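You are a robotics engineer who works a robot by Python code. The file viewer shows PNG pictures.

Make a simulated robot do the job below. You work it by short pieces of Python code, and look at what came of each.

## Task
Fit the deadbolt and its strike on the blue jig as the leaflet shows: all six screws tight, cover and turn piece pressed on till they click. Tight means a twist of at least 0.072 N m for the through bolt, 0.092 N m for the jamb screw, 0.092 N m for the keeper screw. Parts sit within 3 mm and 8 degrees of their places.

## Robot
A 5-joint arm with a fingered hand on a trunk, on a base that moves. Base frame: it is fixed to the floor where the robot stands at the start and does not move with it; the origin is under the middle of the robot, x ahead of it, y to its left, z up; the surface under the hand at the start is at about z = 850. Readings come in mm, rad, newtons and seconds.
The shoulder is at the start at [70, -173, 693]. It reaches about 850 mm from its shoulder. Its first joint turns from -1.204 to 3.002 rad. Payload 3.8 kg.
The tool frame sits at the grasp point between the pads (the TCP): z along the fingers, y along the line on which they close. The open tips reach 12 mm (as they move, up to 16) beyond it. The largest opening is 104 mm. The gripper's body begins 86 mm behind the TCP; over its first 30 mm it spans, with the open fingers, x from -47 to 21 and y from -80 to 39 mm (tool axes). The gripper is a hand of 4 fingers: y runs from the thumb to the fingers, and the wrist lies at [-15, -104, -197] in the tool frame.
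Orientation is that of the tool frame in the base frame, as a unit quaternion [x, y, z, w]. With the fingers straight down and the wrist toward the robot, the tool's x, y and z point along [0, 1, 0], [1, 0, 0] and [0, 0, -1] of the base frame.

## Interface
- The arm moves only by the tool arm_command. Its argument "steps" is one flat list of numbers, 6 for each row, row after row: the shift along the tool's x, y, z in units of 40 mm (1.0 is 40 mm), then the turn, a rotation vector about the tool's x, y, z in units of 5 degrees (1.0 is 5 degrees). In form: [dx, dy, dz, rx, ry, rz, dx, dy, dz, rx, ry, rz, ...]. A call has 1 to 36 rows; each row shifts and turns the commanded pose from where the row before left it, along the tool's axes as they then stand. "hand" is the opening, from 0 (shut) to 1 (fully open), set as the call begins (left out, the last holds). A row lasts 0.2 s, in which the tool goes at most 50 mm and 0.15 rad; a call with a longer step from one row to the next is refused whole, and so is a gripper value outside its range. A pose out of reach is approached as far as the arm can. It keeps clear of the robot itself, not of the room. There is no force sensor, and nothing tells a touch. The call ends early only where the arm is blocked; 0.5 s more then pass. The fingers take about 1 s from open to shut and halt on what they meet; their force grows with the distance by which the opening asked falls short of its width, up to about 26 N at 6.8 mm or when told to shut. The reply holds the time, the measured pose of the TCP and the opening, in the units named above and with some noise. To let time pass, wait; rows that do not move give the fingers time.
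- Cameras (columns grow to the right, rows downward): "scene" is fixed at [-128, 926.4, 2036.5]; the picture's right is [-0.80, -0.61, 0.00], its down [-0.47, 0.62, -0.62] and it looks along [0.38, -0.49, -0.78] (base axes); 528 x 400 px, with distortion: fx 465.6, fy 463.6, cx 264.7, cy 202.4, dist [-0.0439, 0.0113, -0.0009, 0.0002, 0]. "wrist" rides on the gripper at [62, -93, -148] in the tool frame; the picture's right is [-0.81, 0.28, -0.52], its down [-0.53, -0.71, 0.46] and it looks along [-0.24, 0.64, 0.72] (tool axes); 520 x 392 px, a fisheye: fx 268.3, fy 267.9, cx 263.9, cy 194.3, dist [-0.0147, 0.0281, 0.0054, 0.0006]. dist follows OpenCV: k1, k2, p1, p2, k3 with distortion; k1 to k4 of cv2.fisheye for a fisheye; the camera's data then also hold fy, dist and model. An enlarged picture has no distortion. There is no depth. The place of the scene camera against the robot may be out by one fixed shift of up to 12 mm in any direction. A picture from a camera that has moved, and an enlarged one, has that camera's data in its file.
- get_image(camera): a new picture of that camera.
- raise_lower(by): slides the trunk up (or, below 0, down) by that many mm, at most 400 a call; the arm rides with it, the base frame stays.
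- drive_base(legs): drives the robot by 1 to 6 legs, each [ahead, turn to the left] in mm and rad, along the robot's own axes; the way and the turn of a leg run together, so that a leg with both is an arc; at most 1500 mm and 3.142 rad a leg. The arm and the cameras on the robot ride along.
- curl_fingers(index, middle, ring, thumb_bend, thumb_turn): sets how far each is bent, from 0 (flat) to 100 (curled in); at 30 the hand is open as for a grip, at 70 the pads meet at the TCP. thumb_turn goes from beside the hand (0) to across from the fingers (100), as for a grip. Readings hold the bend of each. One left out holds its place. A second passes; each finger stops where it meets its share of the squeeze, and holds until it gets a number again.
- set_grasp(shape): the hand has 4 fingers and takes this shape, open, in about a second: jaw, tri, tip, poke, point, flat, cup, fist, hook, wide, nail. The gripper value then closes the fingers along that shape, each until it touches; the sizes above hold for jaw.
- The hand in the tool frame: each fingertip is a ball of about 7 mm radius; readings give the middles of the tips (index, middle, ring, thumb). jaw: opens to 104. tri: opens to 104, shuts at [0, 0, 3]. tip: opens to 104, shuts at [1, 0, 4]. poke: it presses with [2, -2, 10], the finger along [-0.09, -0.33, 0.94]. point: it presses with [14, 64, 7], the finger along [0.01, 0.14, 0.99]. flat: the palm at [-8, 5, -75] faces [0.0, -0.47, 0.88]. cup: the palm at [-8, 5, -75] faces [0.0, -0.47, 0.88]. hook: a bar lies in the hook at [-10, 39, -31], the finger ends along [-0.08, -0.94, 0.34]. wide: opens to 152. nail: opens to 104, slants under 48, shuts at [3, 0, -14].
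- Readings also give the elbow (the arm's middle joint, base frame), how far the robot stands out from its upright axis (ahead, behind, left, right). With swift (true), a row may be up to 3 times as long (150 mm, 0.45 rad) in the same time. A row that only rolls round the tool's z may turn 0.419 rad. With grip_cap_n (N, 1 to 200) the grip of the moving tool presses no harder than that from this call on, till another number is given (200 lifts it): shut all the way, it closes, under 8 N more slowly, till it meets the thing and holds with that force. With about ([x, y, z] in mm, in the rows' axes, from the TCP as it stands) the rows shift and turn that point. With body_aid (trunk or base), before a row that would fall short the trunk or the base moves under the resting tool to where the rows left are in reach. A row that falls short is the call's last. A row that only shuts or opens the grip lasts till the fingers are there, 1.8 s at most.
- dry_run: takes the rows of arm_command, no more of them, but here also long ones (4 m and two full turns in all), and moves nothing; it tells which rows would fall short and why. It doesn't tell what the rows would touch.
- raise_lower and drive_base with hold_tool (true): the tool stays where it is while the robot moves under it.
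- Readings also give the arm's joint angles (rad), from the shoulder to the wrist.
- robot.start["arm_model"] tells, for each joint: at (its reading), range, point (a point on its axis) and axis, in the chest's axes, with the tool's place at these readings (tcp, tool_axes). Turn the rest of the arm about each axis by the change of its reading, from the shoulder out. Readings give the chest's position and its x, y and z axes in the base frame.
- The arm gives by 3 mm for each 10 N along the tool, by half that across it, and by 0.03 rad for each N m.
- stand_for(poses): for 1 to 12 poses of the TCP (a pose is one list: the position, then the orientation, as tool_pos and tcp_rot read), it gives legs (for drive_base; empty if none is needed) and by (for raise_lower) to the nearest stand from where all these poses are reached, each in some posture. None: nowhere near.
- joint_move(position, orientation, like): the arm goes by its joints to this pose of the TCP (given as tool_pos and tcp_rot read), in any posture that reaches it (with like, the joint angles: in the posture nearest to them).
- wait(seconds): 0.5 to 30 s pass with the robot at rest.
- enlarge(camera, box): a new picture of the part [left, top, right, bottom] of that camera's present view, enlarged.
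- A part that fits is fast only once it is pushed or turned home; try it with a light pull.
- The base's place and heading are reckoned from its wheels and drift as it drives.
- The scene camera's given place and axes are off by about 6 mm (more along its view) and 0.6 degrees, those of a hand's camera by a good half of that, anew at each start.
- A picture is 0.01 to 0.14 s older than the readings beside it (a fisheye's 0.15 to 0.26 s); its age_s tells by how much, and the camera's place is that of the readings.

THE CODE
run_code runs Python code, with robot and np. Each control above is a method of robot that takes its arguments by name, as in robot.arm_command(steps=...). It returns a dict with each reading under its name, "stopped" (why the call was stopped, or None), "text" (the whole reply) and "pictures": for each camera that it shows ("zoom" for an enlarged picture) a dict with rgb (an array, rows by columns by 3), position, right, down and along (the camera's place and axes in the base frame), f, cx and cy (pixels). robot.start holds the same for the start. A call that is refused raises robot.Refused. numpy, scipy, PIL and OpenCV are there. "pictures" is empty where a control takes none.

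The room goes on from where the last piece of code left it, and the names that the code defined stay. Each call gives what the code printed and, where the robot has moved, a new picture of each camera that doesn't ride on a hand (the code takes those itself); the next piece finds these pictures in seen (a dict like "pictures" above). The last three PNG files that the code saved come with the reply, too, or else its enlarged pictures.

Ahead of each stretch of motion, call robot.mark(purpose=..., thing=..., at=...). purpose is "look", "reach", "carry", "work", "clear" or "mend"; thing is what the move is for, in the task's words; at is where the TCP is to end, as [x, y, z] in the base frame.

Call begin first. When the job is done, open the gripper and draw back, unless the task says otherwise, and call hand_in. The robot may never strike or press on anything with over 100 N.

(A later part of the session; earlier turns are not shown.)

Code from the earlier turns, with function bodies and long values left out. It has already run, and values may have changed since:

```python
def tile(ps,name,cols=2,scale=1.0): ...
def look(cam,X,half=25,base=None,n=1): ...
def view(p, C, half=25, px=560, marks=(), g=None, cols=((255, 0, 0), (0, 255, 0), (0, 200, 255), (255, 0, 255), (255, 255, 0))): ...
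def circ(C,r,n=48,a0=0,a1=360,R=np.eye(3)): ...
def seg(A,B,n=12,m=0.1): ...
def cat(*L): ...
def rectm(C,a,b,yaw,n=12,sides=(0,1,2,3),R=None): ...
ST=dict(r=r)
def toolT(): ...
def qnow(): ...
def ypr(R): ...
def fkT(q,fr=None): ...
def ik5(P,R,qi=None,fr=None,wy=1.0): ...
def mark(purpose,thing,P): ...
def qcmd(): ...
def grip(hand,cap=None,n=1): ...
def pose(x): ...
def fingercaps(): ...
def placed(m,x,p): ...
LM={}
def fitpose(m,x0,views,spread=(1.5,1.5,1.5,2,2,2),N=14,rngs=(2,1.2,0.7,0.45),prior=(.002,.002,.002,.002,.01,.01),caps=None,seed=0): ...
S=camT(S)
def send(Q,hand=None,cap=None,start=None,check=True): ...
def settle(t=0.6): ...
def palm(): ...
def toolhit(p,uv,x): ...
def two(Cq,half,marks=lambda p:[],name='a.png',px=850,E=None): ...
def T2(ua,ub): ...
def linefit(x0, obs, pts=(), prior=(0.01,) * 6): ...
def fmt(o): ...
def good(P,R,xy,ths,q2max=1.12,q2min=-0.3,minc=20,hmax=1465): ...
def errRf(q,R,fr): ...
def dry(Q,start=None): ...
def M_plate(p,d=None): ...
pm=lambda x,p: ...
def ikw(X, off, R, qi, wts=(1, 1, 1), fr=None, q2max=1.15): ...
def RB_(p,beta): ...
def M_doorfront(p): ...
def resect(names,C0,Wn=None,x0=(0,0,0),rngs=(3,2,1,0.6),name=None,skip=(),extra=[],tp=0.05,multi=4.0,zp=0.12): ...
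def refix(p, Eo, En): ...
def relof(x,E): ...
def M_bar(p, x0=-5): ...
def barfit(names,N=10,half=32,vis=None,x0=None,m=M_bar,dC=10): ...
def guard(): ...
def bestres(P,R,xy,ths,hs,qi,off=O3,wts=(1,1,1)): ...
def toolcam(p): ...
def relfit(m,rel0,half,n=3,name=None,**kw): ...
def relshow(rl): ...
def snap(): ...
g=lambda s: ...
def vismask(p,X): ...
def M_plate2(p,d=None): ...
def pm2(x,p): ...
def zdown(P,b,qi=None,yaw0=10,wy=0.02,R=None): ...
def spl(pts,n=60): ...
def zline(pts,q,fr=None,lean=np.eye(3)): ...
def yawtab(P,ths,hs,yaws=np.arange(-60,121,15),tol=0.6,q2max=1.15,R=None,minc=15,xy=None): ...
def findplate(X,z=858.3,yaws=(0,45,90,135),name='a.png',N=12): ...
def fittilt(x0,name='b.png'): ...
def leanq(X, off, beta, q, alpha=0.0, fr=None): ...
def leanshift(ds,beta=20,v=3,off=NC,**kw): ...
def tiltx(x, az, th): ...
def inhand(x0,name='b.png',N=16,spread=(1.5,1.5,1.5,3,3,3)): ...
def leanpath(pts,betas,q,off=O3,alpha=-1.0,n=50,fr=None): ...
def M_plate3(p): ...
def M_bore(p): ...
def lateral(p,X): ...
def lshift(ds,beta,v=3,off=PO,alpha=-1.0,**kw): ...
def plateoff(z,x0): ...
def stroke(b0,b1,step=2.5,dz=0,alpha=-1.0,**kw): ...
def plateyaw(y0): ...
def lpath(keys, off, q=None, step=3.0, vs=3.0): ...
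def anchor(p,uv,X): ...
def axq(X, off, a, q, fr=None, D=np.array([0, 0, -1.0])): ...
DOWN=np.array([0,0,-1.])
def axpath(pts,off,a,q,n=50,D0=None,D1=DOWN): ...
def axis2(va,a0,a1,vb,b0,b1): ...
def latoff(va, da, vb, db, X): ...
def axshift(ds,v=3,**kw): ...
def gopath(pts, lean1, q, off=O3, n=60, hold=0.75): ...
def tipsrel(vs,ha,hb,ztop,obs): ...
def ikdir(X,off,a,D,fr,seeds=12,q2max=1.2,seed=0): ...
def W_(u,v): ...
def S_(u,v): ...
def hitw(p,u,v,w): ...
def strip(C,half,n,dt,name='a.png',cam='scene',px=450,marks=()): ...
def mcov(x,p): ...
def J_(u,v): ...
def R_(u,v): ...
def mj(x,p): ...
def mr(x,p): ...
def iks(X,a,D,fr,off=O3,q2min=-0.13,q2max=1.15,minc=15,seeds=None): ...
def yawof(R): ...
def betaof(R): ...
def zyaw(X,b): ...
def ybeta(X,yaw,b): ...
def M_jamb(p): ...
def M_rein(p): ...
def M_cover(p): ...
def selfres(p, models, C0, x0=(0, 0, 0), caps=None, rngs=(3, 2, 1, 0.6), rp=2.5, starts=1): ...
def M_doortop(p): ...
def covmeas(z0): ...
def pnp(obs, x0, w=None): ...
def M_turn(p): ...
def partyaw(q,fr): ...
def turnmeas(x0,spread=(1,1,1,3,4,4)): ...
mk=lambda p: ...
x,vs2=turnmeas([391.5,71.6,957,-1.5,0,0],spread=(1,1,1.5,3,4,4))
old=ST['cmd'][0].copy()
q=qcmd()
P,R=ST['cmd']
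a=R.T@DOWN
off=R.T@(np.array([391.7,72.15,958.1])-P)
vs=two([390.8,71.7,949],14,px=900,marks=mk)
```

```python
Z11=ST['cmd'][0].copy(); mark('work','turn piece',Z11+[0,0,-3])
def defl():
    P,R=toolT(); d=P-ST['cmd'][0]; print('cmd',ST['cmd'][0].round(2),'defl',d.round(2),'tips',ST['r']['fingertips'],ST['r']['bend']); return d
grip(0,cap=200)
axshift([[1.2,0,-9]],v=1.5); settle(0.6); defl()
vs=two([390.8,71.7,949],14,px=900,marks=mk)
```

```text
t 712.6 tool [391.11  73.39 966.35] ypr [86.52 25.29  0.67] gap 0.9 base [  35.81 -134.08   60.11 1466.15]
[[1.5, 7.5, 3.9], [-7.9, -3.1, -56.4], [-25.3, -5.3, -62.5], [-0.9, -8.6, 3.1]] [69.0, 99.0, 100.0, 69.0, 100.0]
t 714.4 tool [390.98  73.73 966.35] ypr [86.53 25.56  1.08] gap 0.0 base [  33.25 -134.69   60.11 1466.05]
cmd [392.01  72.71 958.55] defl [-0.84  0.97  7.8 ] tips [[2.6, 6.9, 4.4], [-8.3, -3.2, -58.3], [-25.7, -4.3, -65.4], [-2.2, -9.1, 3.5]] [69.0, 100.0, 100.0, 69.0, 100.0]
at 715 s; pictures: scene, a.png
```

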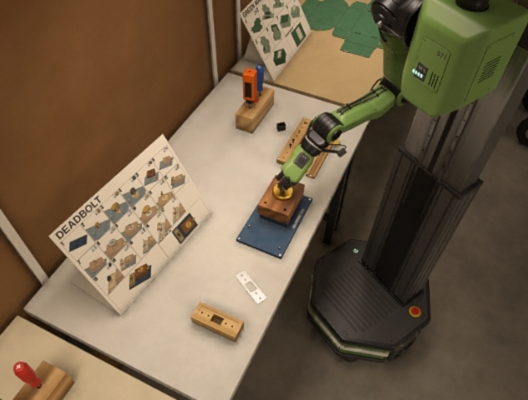

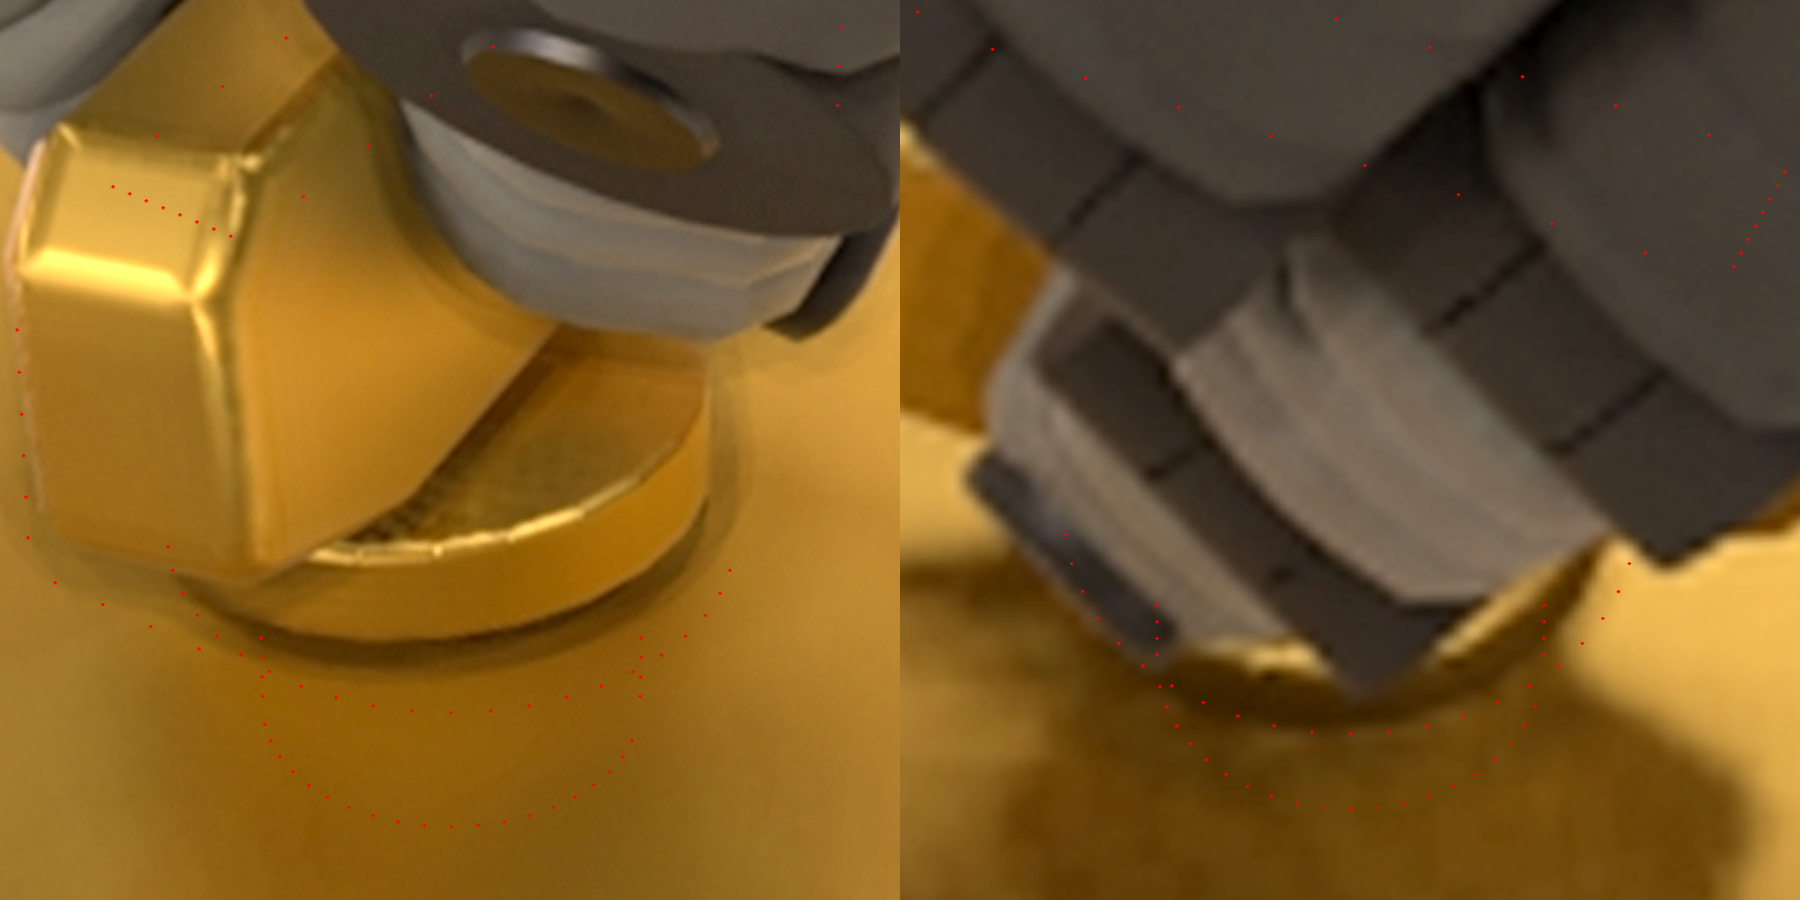

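```python
x,vs2=turnmeas([390.8,71.7,945.8,8,0,0],spread=(0.7,0.7,0.7,8,3,3)); print(ST['r']['text'])
```

```text
selfres [-0.47  0.82  1.67 -0.01  0.02  0.  ] score 0.55 n 112
  score 0.334 [391.6   70.44 949.32   3.25  -4.83  -4.76]
  score 0.326 [390.9   70.56 948.3    7.27  -6.38  -2.02]
  score 0.325 [390.73  70.85 948.36   4.67  -4.24  -1.66]
time_s: 715.0
tool_pos: [379.6, 144.4, 966.1]
tcp_rot: [-0.066, 0.971, 0.039, 0.226]
finger_gap: 0.0
shape: tip
bend: [69.0, 100.0, 100.0, 69.0, 100.0]
fingertips: [[2.6, 6.9, 4.4], [-8.3, -3.2, -58.3], [-25.7, -4.3, -65.4], [-2.2, -9.1, 3.5]]
joint angles: [-0.483, 0.099, 0.0, 2.126, 0.0, -0.831, -0.536]
elbow: [245.0, -250.4, 1151.2]
trunk travel left (down, up): [-918.0, 22.0]
robot x, y, heading: [67.2, -125.9, 1.244]
stands out: [387.0, 272.0, 309.0, 309.0]
chest position: [69.4, -129.8, 1465.7]
chest axes: [[0.3197, 0.9475, 0.0014], [-0.9475, 0.3197, -0.0005], [-0.0009, -0.0012, 1.0]]
at 715 s; pictures: a.png
```

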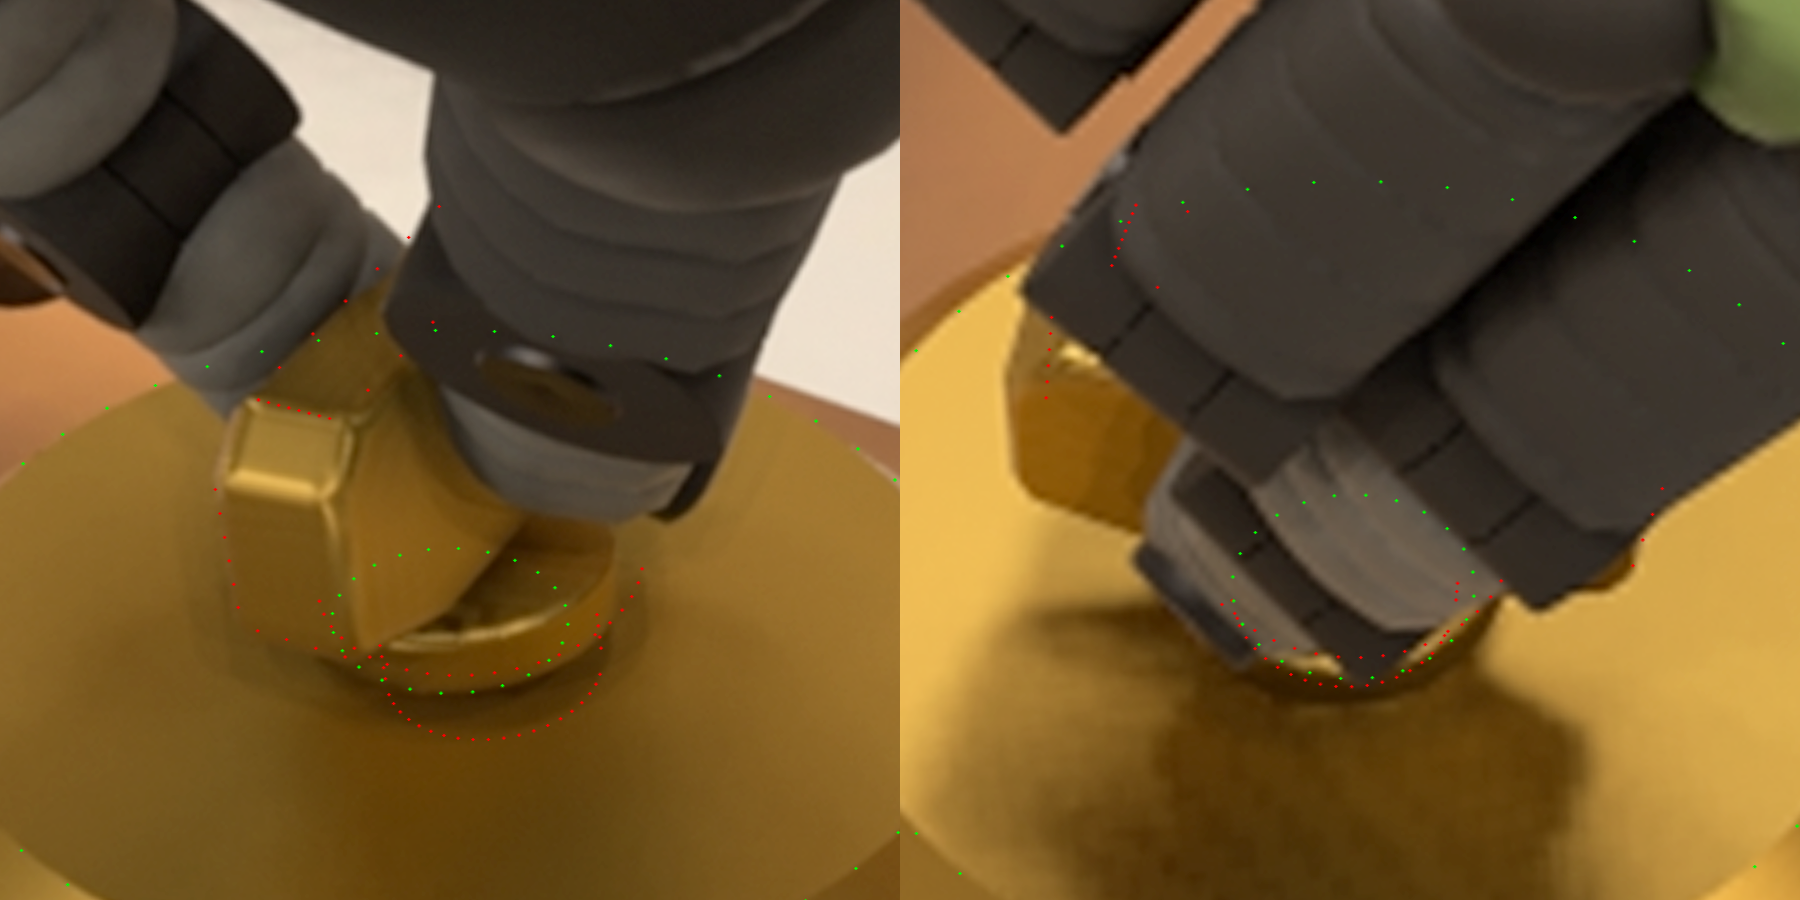

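```python
grip(0,cap=5,n=3); settle(0.6); defl()
x,vs2=turnmeas([390.8,71.7,945.8,5,0,0],spread=(0.7,0.7,0.7,8,3,3))
```

```text
t 716.1 tool [391.17  72.67 964.65] ypr [86.65 25.54  1.  ] gap 1.8 base [  34.93 -134.42   60.11 1466.25]
[[1.6, 6.6, 3.5], [-8.3, -3.2, -58.3], [-25.7, -4.3, -65.4], [0.2, -11.2, 3.3]] [69.0, 100.0, 100.0, 69.0, 100.0]
cmd [392.01  72.71 958.55] defl [0.42 1.13 5.3 ] tips [[1.6, 6.6, 3.5], [-8.3, -3.2, -58.3], [-24.9, -3.8, -65.3], [0.2, -11.2, 3.3]] [68.0, 100.0, 100.0, 69.0, 100.0]
selfres [ 0.21 -0.38  0.98  0.    0.02 -0.  ] score 0.53 n 109
  score 0.314 [392.42  72.99 948.19   9.71   4.22  -7.13]
  score 0.312 [392.39  72.99 948.25   9.78   4.39  -7.33]
  score 0.312 [392.45  72.91 948.17   9.46   4.19  -7.2 ]
at 717 s; pictures: scene, a.png
```

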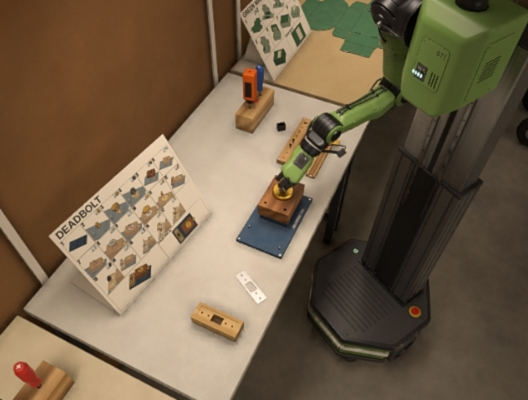

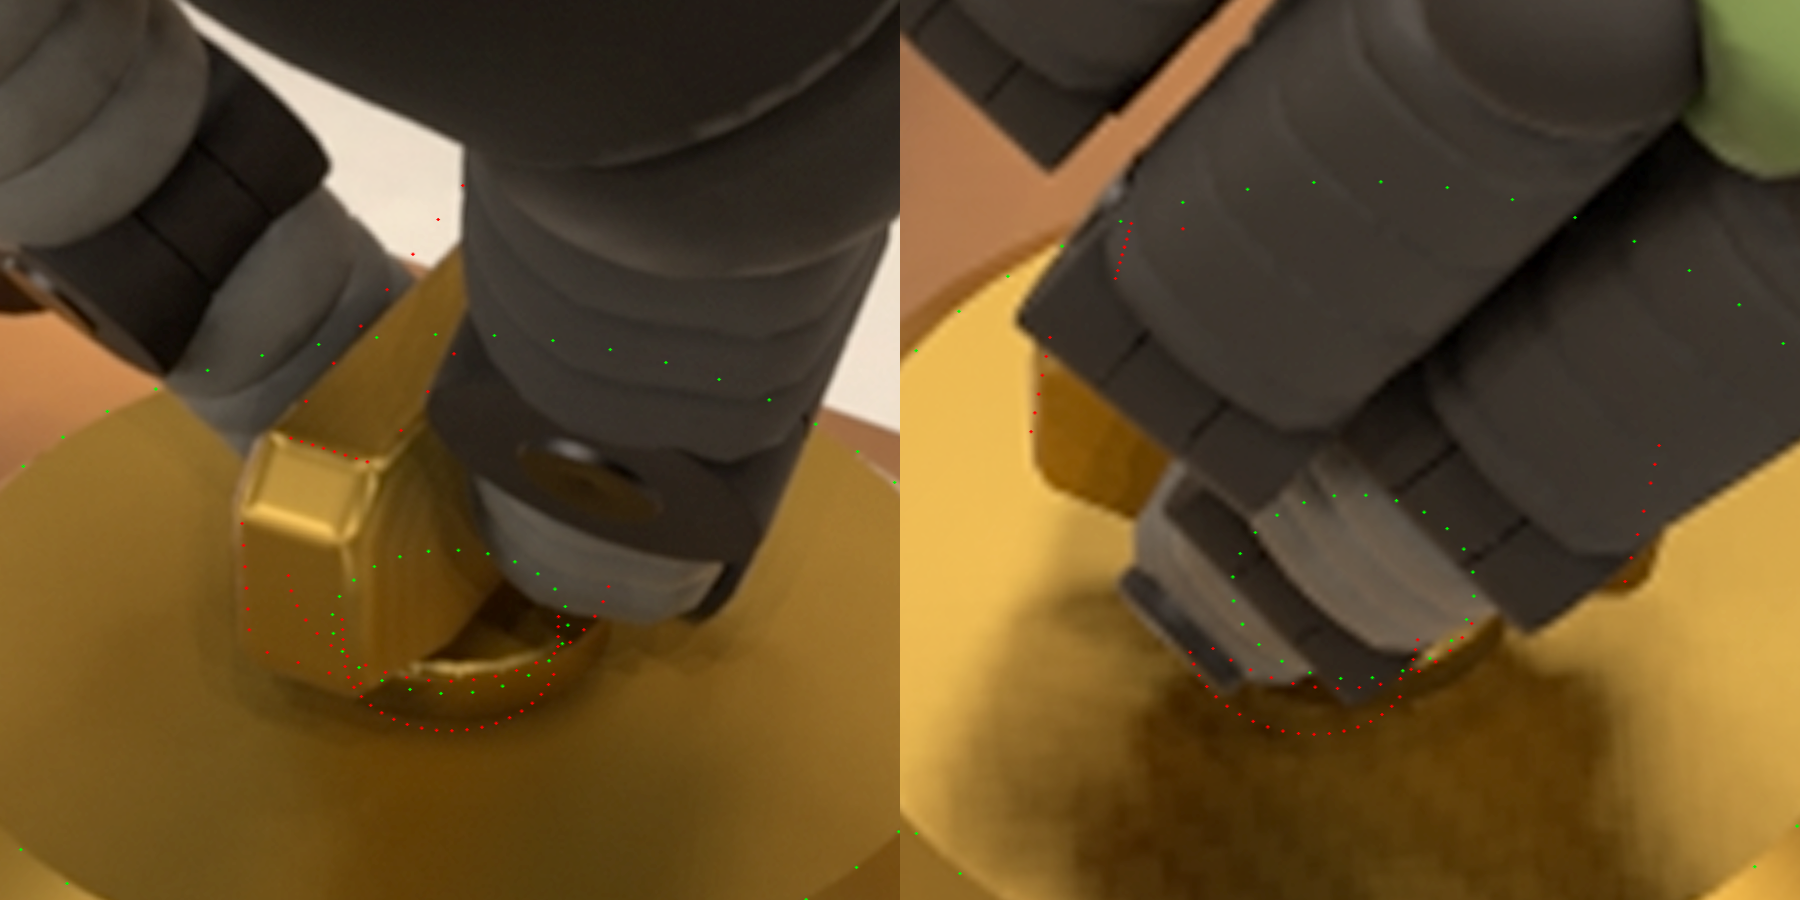

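```python
def M_turn2(p):
    az=np.degrees(np.arctan2(p['position'][1],p['position'][0])); s=np.sign(p['position'])
    o=[circ([0,0,0],8.9,16,az-60,az+85),rectm([0,0,20.1],27.2,5.2,0,8)]
    o+=[seg([s[0]*16.3,-s[1]*3.6,7.6],[s[0]*16.3,-s[1]*3.6,17],6),seg([-s[0]*16.3,s[1]*3.6,7.6],[-s[0]*16.3,s[1]*3.6,17],6),seg([s[0]*16.3,-3.3,7.3],[s[0]*16.3,3.3,7.3],4)]
    return cat(*o)
def turnshow(yaws=(0,5,10)):
    pw=look('wrist',np.array([391,72,952.]),48,None,3); ps=look('scene',np.array([391,72,955.]),40,S,6)
    cc=[(np.array([375,72,960.]),np.array([407,72,960.]),12)]
    pwf,E2=selfres(pw,[LM['cov2']['m']],[391,72,945],(0,0,0),caps=fingercaps()+palm()[:1]+cc,starts=6)
    vs=[view(p,[391,72,955],20,900,marks=[placed(M_turn2,[390.8,71.7,945.8,y,0,0],p)[0] for y in yaws]) for p in (pwf,ps)]; tile(vs,'a.png',2); return pwf,ps
pwf,ps=turnshow()
```

```text
selfres [ 0.26 -0.35  0.91 -0.    0.01 -0.  ] score 0.54 n 109
at 717 s; pictures: a.png
```

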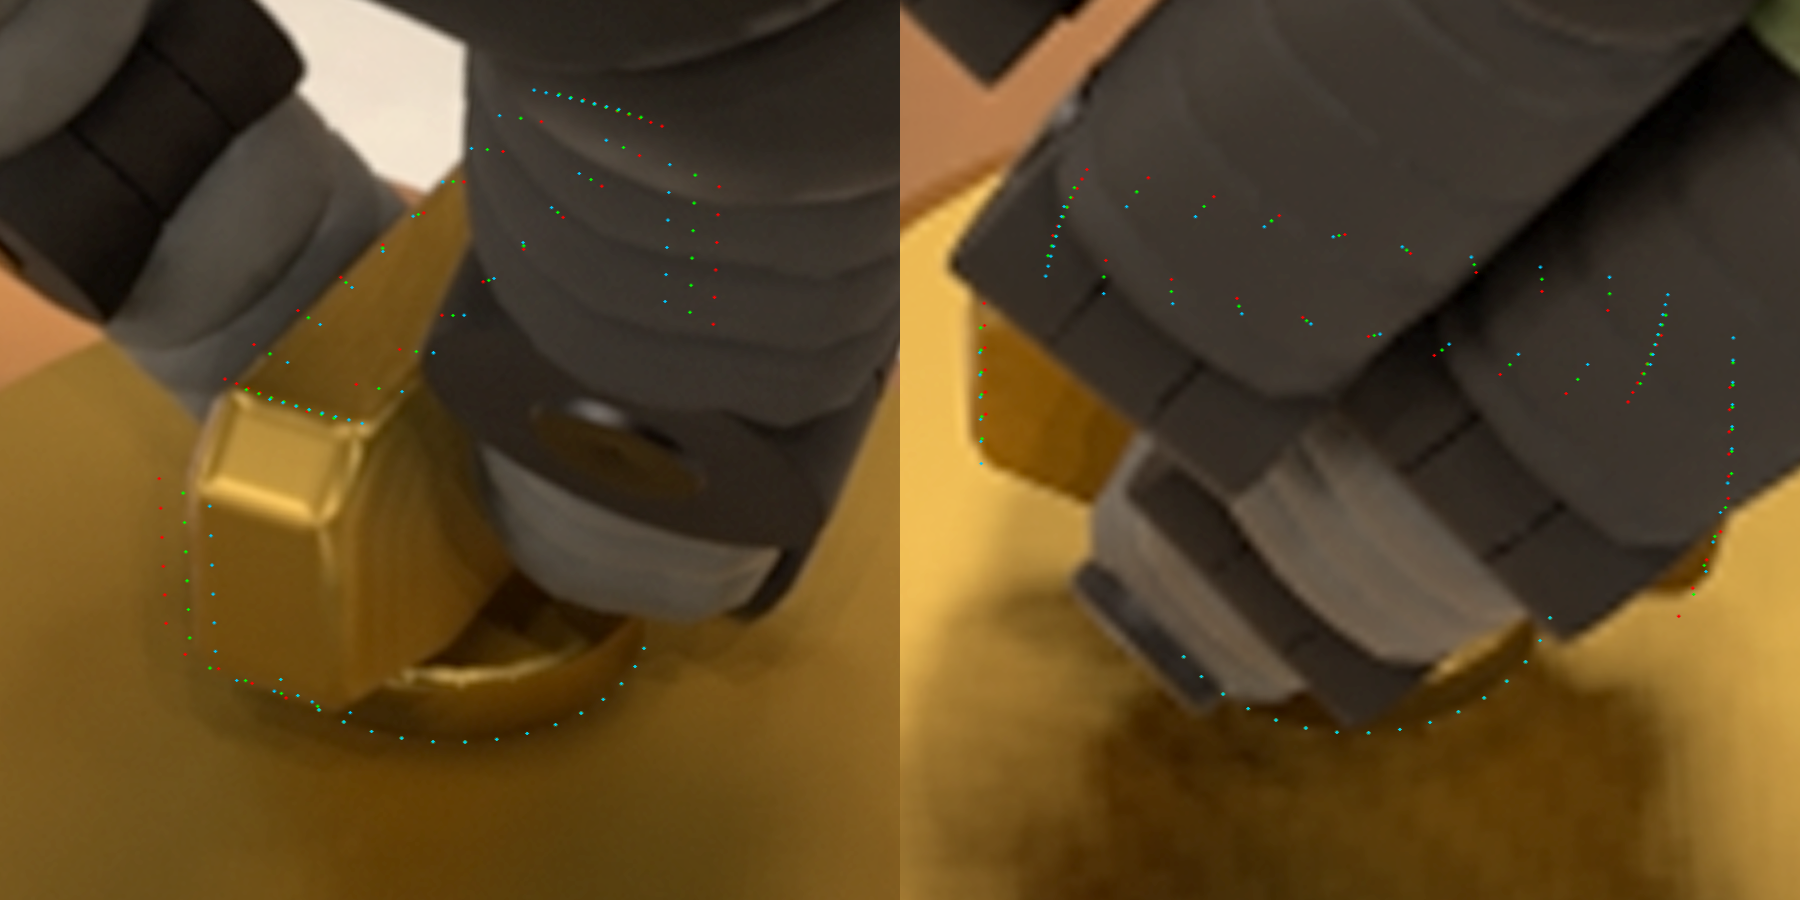

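```python
axshift([[-1.2,0,6.3],[0,0,3]],v=1.5,hand=0,cap=4); settle(0.6); defl()
pwf,ps=turnshow()
```

```text
t 718.5 tool [391.41  73.33 968.55] ypr [86.64 25.4   0.79] gap 0.0 base [  35.25 -133.36   60.11 1465.95]
cmd [390.81  72.71 967.85] defl [0.72 0.7  0.6 ] tips [[1.2, 8.6, 4.2], [-7.7, -2.8, -55.7], [-25.1, -4.4, -63.1], [0.3, -10.3, 3.9]] [66.0, 99.0, 100.0, 69.0, 100.0]
selfres [-0.79  0.53  0.49 -0.    0.02 -0.  ] score 0.54 n 110
at 719 s; pictures: scene, a.png
```

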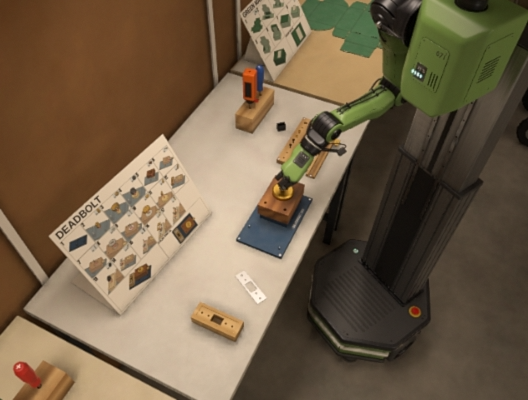

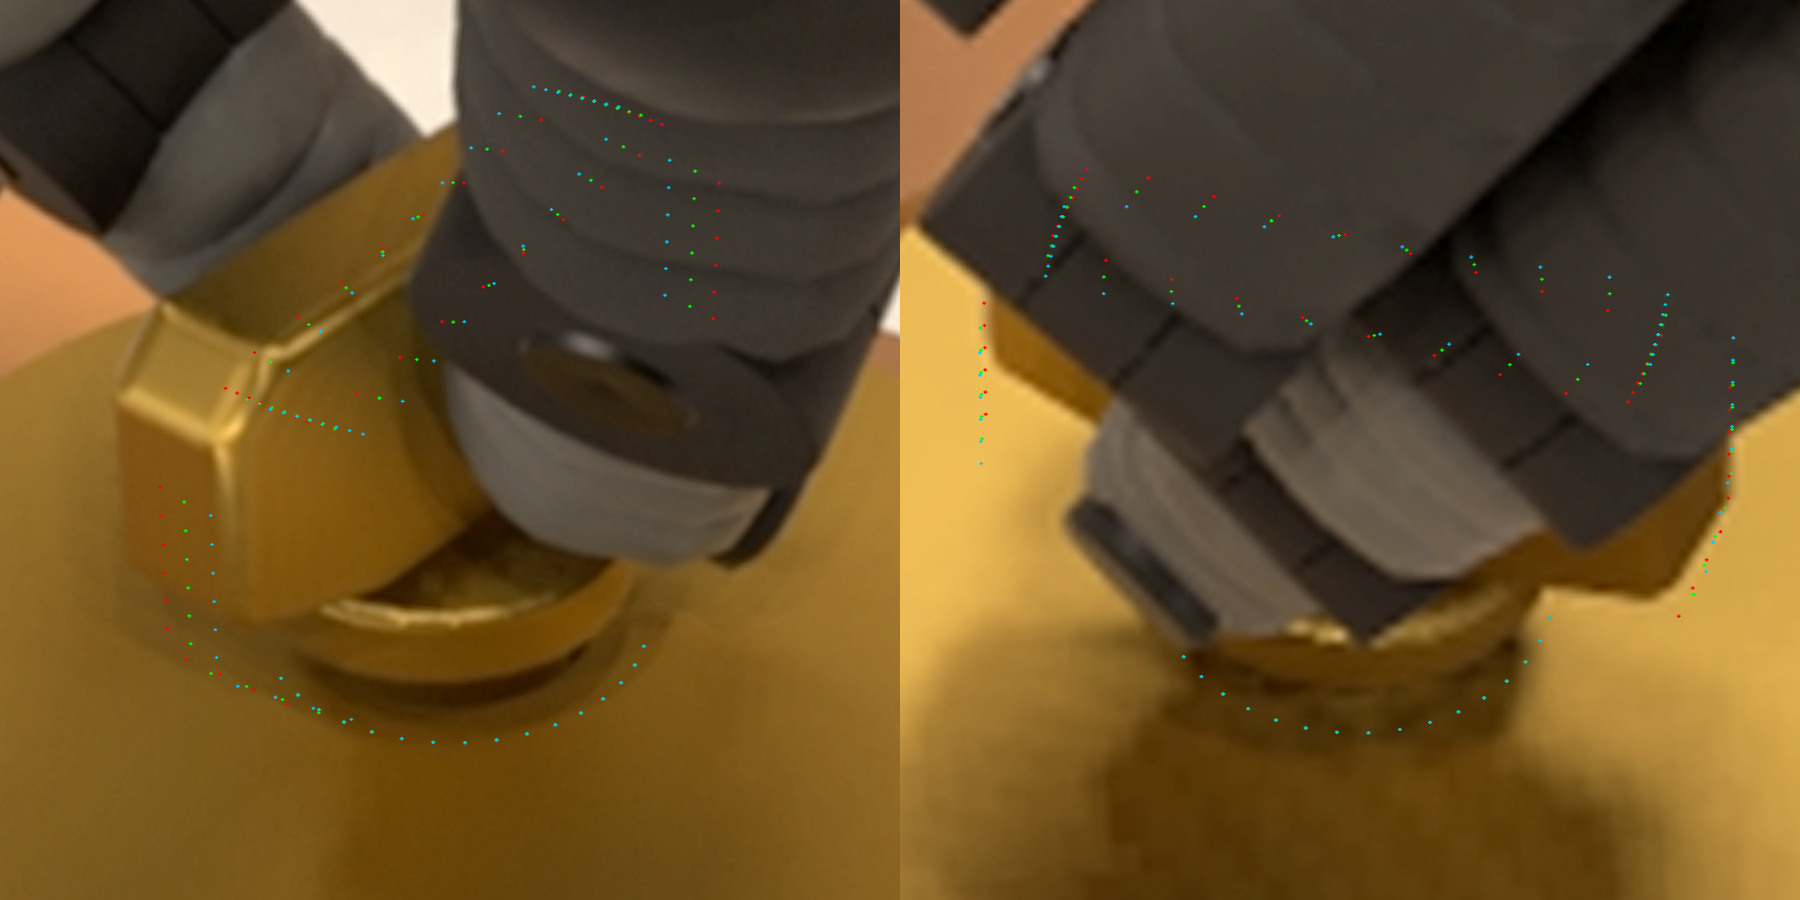

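```python
x=fitpose(M_turn2,[390.8,71.9,949,-4,0,0],[pwf,ps],spread=(0.7,0.7,0.7,4,3,3),N=24)
vs=[view(p,[391,72,955],20,900,marks=[ST['mod'](p)[0]]) for p in (pwf,ps)]; tile(vs,'a.png',2)
```

```text
score 0.462 [390.58  72.29 949.12  -3.53  -0.45  -0.64]
  score 0.453 [390.69  71.88 949.23  -5.32  -2.18  -0.87]
  score 0.452 [390.77  72.09 949.18  -4.14  -0.62  -1.  ]
at 719 s; pictures: a.png
```

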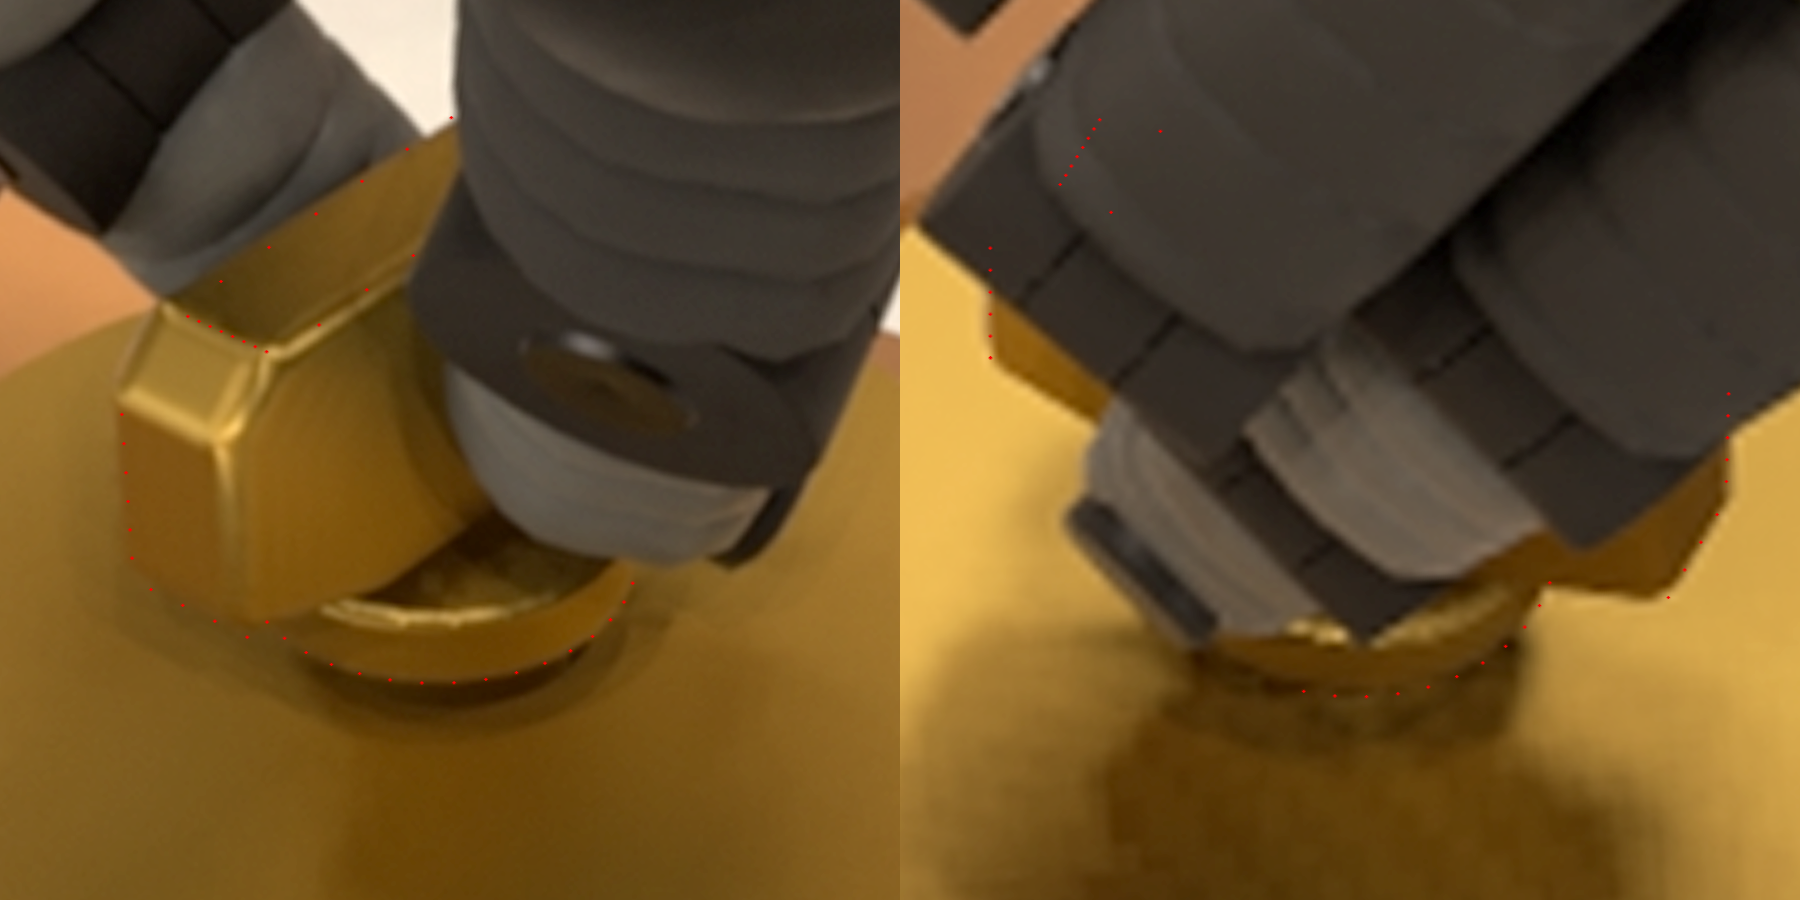

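```python
P,R=ST['cmd']; dz=R.T@DOWN; b0=np.degrees(np.arcsin(-dz[0])); a0=np.degrees(np.arctan2(dz[1],dz[2])); print(b0,a0)
PC=np.array([0.7,-0.8,4.]); X=P+R@PC; q=ik5(P,R,qnow())
for al in (a0,-a0):
    q_,y=leanq(X,PC,b0,q,alpha=al); print(al,abs(q_-q).max(),y)
q_,y=leanq(X,PC,b0-3.5,q,alpha=a0); print(y,q_)
```

```text
-26.172526668152233 -2.36005868743532
-2.36005868743532 0.00026323403080497076 86.15493987529274
2.36005868743532 0.10838711617528951 89.88215797238931
89.58720208038797 [-0.505  0.092  2.135 -0.798 -0.624]
at 719 s; pictures: none, as the robot has not moved
```

```python
mark('mend','turn piece',P+[0,0,8])
B11=b0-3.5; A11=a0
Q=lpath([(None,b0,a0),(X+[0.1,-0.3,-3.0],b0-1.5,a0),(X+[0.1,-0.3,-3.8],B11,a0),(X+[0.1,-0.3,8],B11,a0)],PC,step=1.0,vs=2.5)
send(Q); settle(0.6); defl()
x,vs2=turnmeas([390.8,71.8,957.3,-0.5,0,0],spread=(1,1,1.5,3,3,3))
```

```text
yaw -> 89.5
t 721.2 tool [391.72  73.37 975.45] ypr [90.15 28.35  2.14] gap 0.4 base [  35.4  -133.08   60.11 1465.95]
cmd [390.63  72.35 975.78] defl [ 1.07  0.93 -0.43] tips [[1.2, 8.6, 4.2], [-7.7, -2.8, -55.7], [-25.1, -4.4, -63.1], [-0.2, -10.8, 4.4]] [67.0, 99.0, 100.0, 69.0, 100.0]
selfres [-0.    0.63 -0.18 -0.    0.01 -0.  ] score 0.56 n 113
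  score 0.476 [392.01  71.34 957.5    6.62  -2.73  -4.3 ]
  score 0.476 [391.92  71.35 957.57   7.07  -2.79  -4.33]
  score 0.475 [391.97  71.34 957.53   6.82  -2.82  -4.26]
at 722 s; pictures: scene, a.png
```

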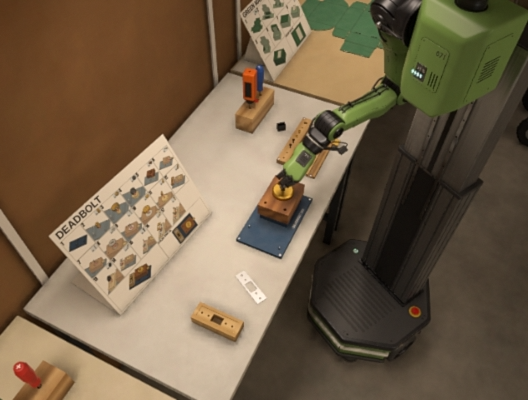

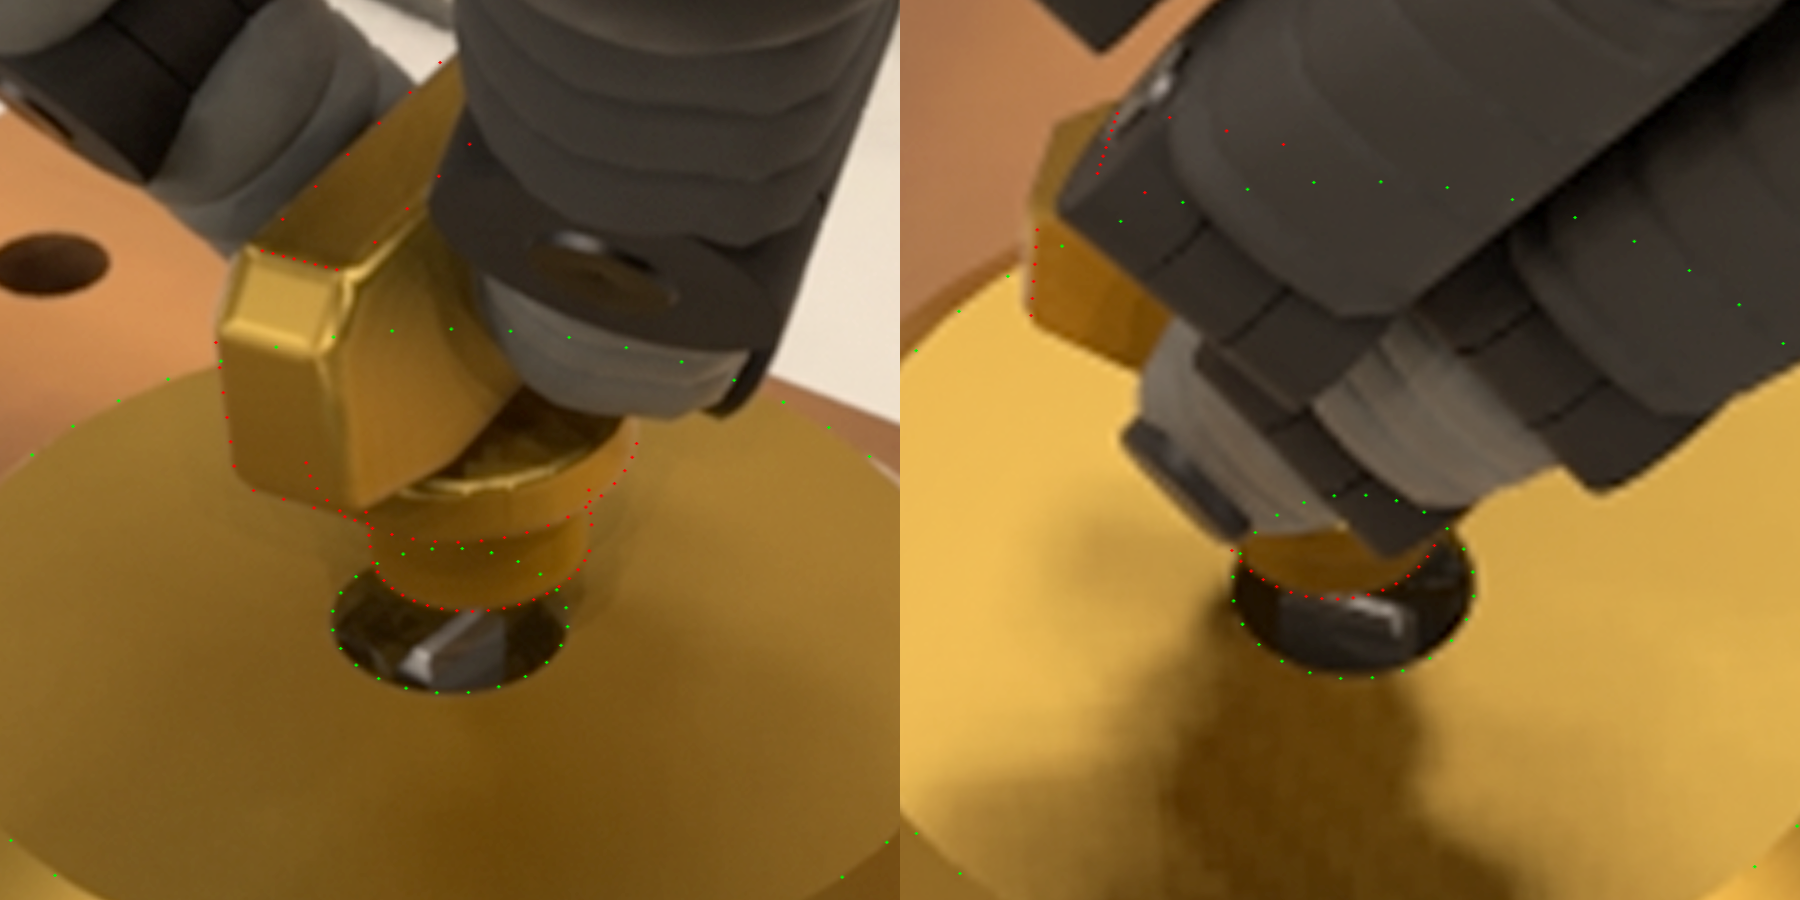

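```python
P,R=ST['cmd']; C,Rp=pose(x); a=R.T@(Rp@DOWN); off=R.T@(C-P); xa=R.T@Rp[:,0]; q=ik5(P,R,qnow())
Q=np.array(axpath([[390.8,71.75,954.3]],off,a,q,n=4)); P1,R1=fkT(Q[-1]); d=R1@xa; print(np.degrees(np.arctan2(d[1],d[0])),ypr(R1))
mark('mend','turn piece',P1-[0,0,8.5])
send(Q); settle(0.6)
x,vs2=turnmeas([390.8,71.8,954.3,0.5,0,0],spread=(1,1,1.5,3,3,3))
vs=two([390.8,71.7,947],11,px=900,name='b.png')
```

```text
1.868170536572602 [84.499 24.852  2.438]
t 722.9 tool [391.25  73.06 972.15] ypr [84.52 24.88  2.55] gap 0.4 base [  35.25 -133.36   60.11 1465.95]
selfres [ 0.61  0.02  1.28 -0.01  0.03  0.  ] score 0.54 n 111
  score 0.475 [391.01  72.09 954.34   3.09  -0.08  -0.43]
  score 0.468 [391.    72.07 954.37   2.74   0.4   -0.49]
  score 0.447 [390.47  72.72 953.55   5.78  -0.22   1.8 ]
at 724 s; pictures: scene, a.png, b.png
```

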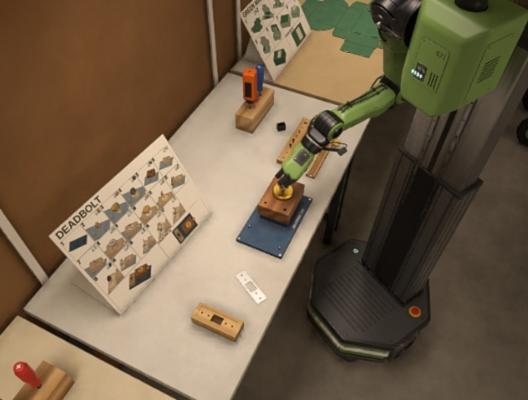

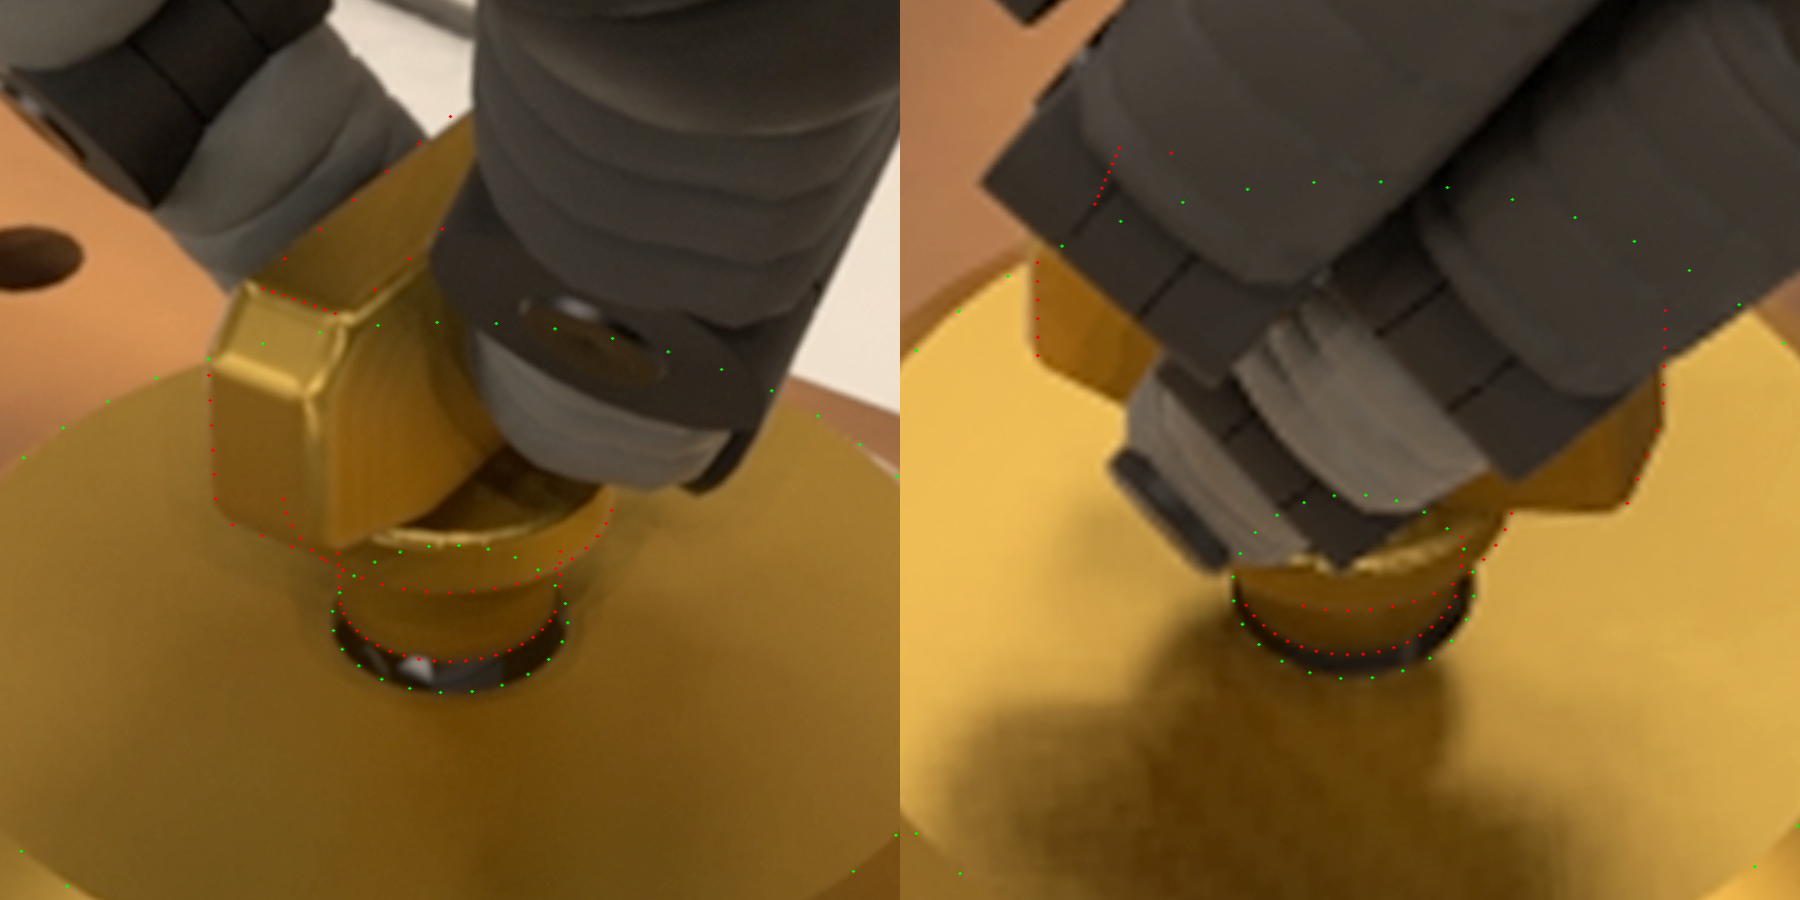

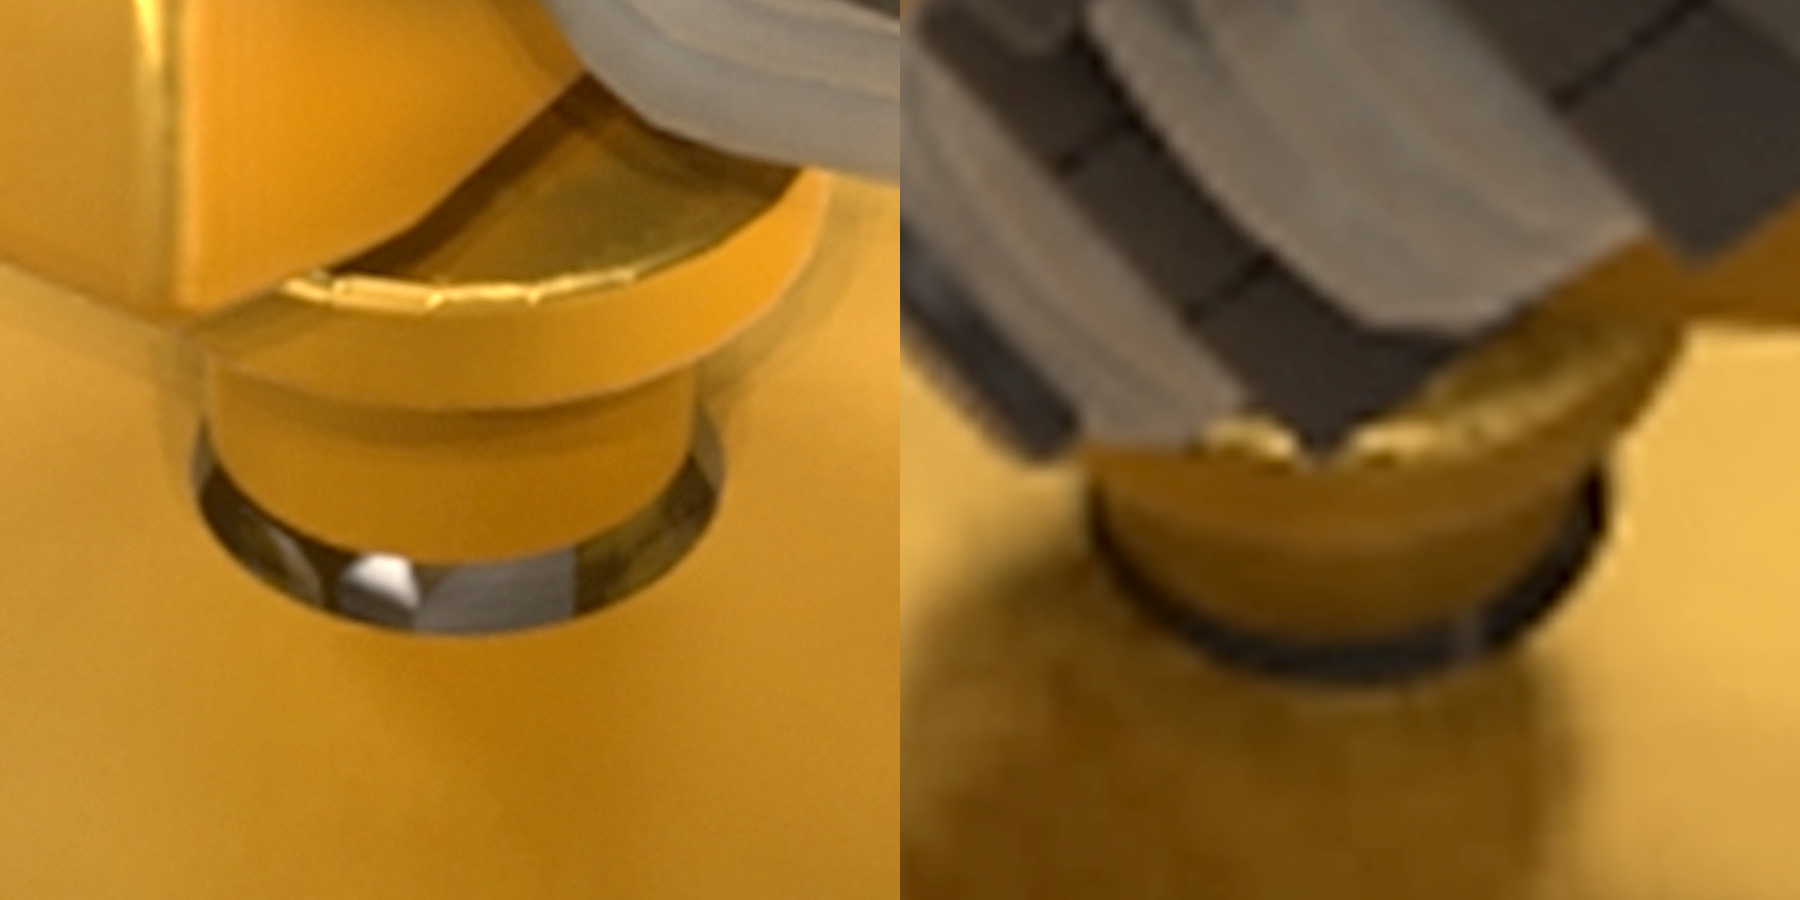

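```python
P,R=ST['cmd']; C,Rp=pose(x); a=R.T@(Rp@DOWN); off=R.T@(C-P)
dz=R.T@DOWN; b0=np.degrees(np.arcsin(-dz[0])); a0=np.degrees(np.arctan2(dz[1],dz[2])); X=P+R@off
Q=lpath([(None,b0,a0),(X+[-0.15,-0.3,-3],b0+0.7,a0),(X+[-0.15,-0.3,-8.7],b0+2.0,a0)],off,vs=2)
send(Q); settle(0.6); defl()
pwf,ps=turnshow((-4,0,4))
```

```text
yaw -> 81.3
t 724.8 tool [391.7   73.28 965.85] ypr [82.38 23.24  1.82] gap 0.9 base [  35.09 -132.61   60.11 1467.25]
cmd [391.28  71.5  963.95] defl [0.7  2.13 1.8 ] tips [[1.0, 8.9, 5.5], [-7.7, -2.8, -55.7], [-25.1, -4.4, -63.1], [-1.8, -9.0, 2.6]] [66.0, 99.0, 100.0, 69.0, 100.0]
selfres [ 0.25  0.57  0.78 -0.01  0.01  0.  ] score 0.53 n 110
at 725 s; pictures: scene, a.png
```

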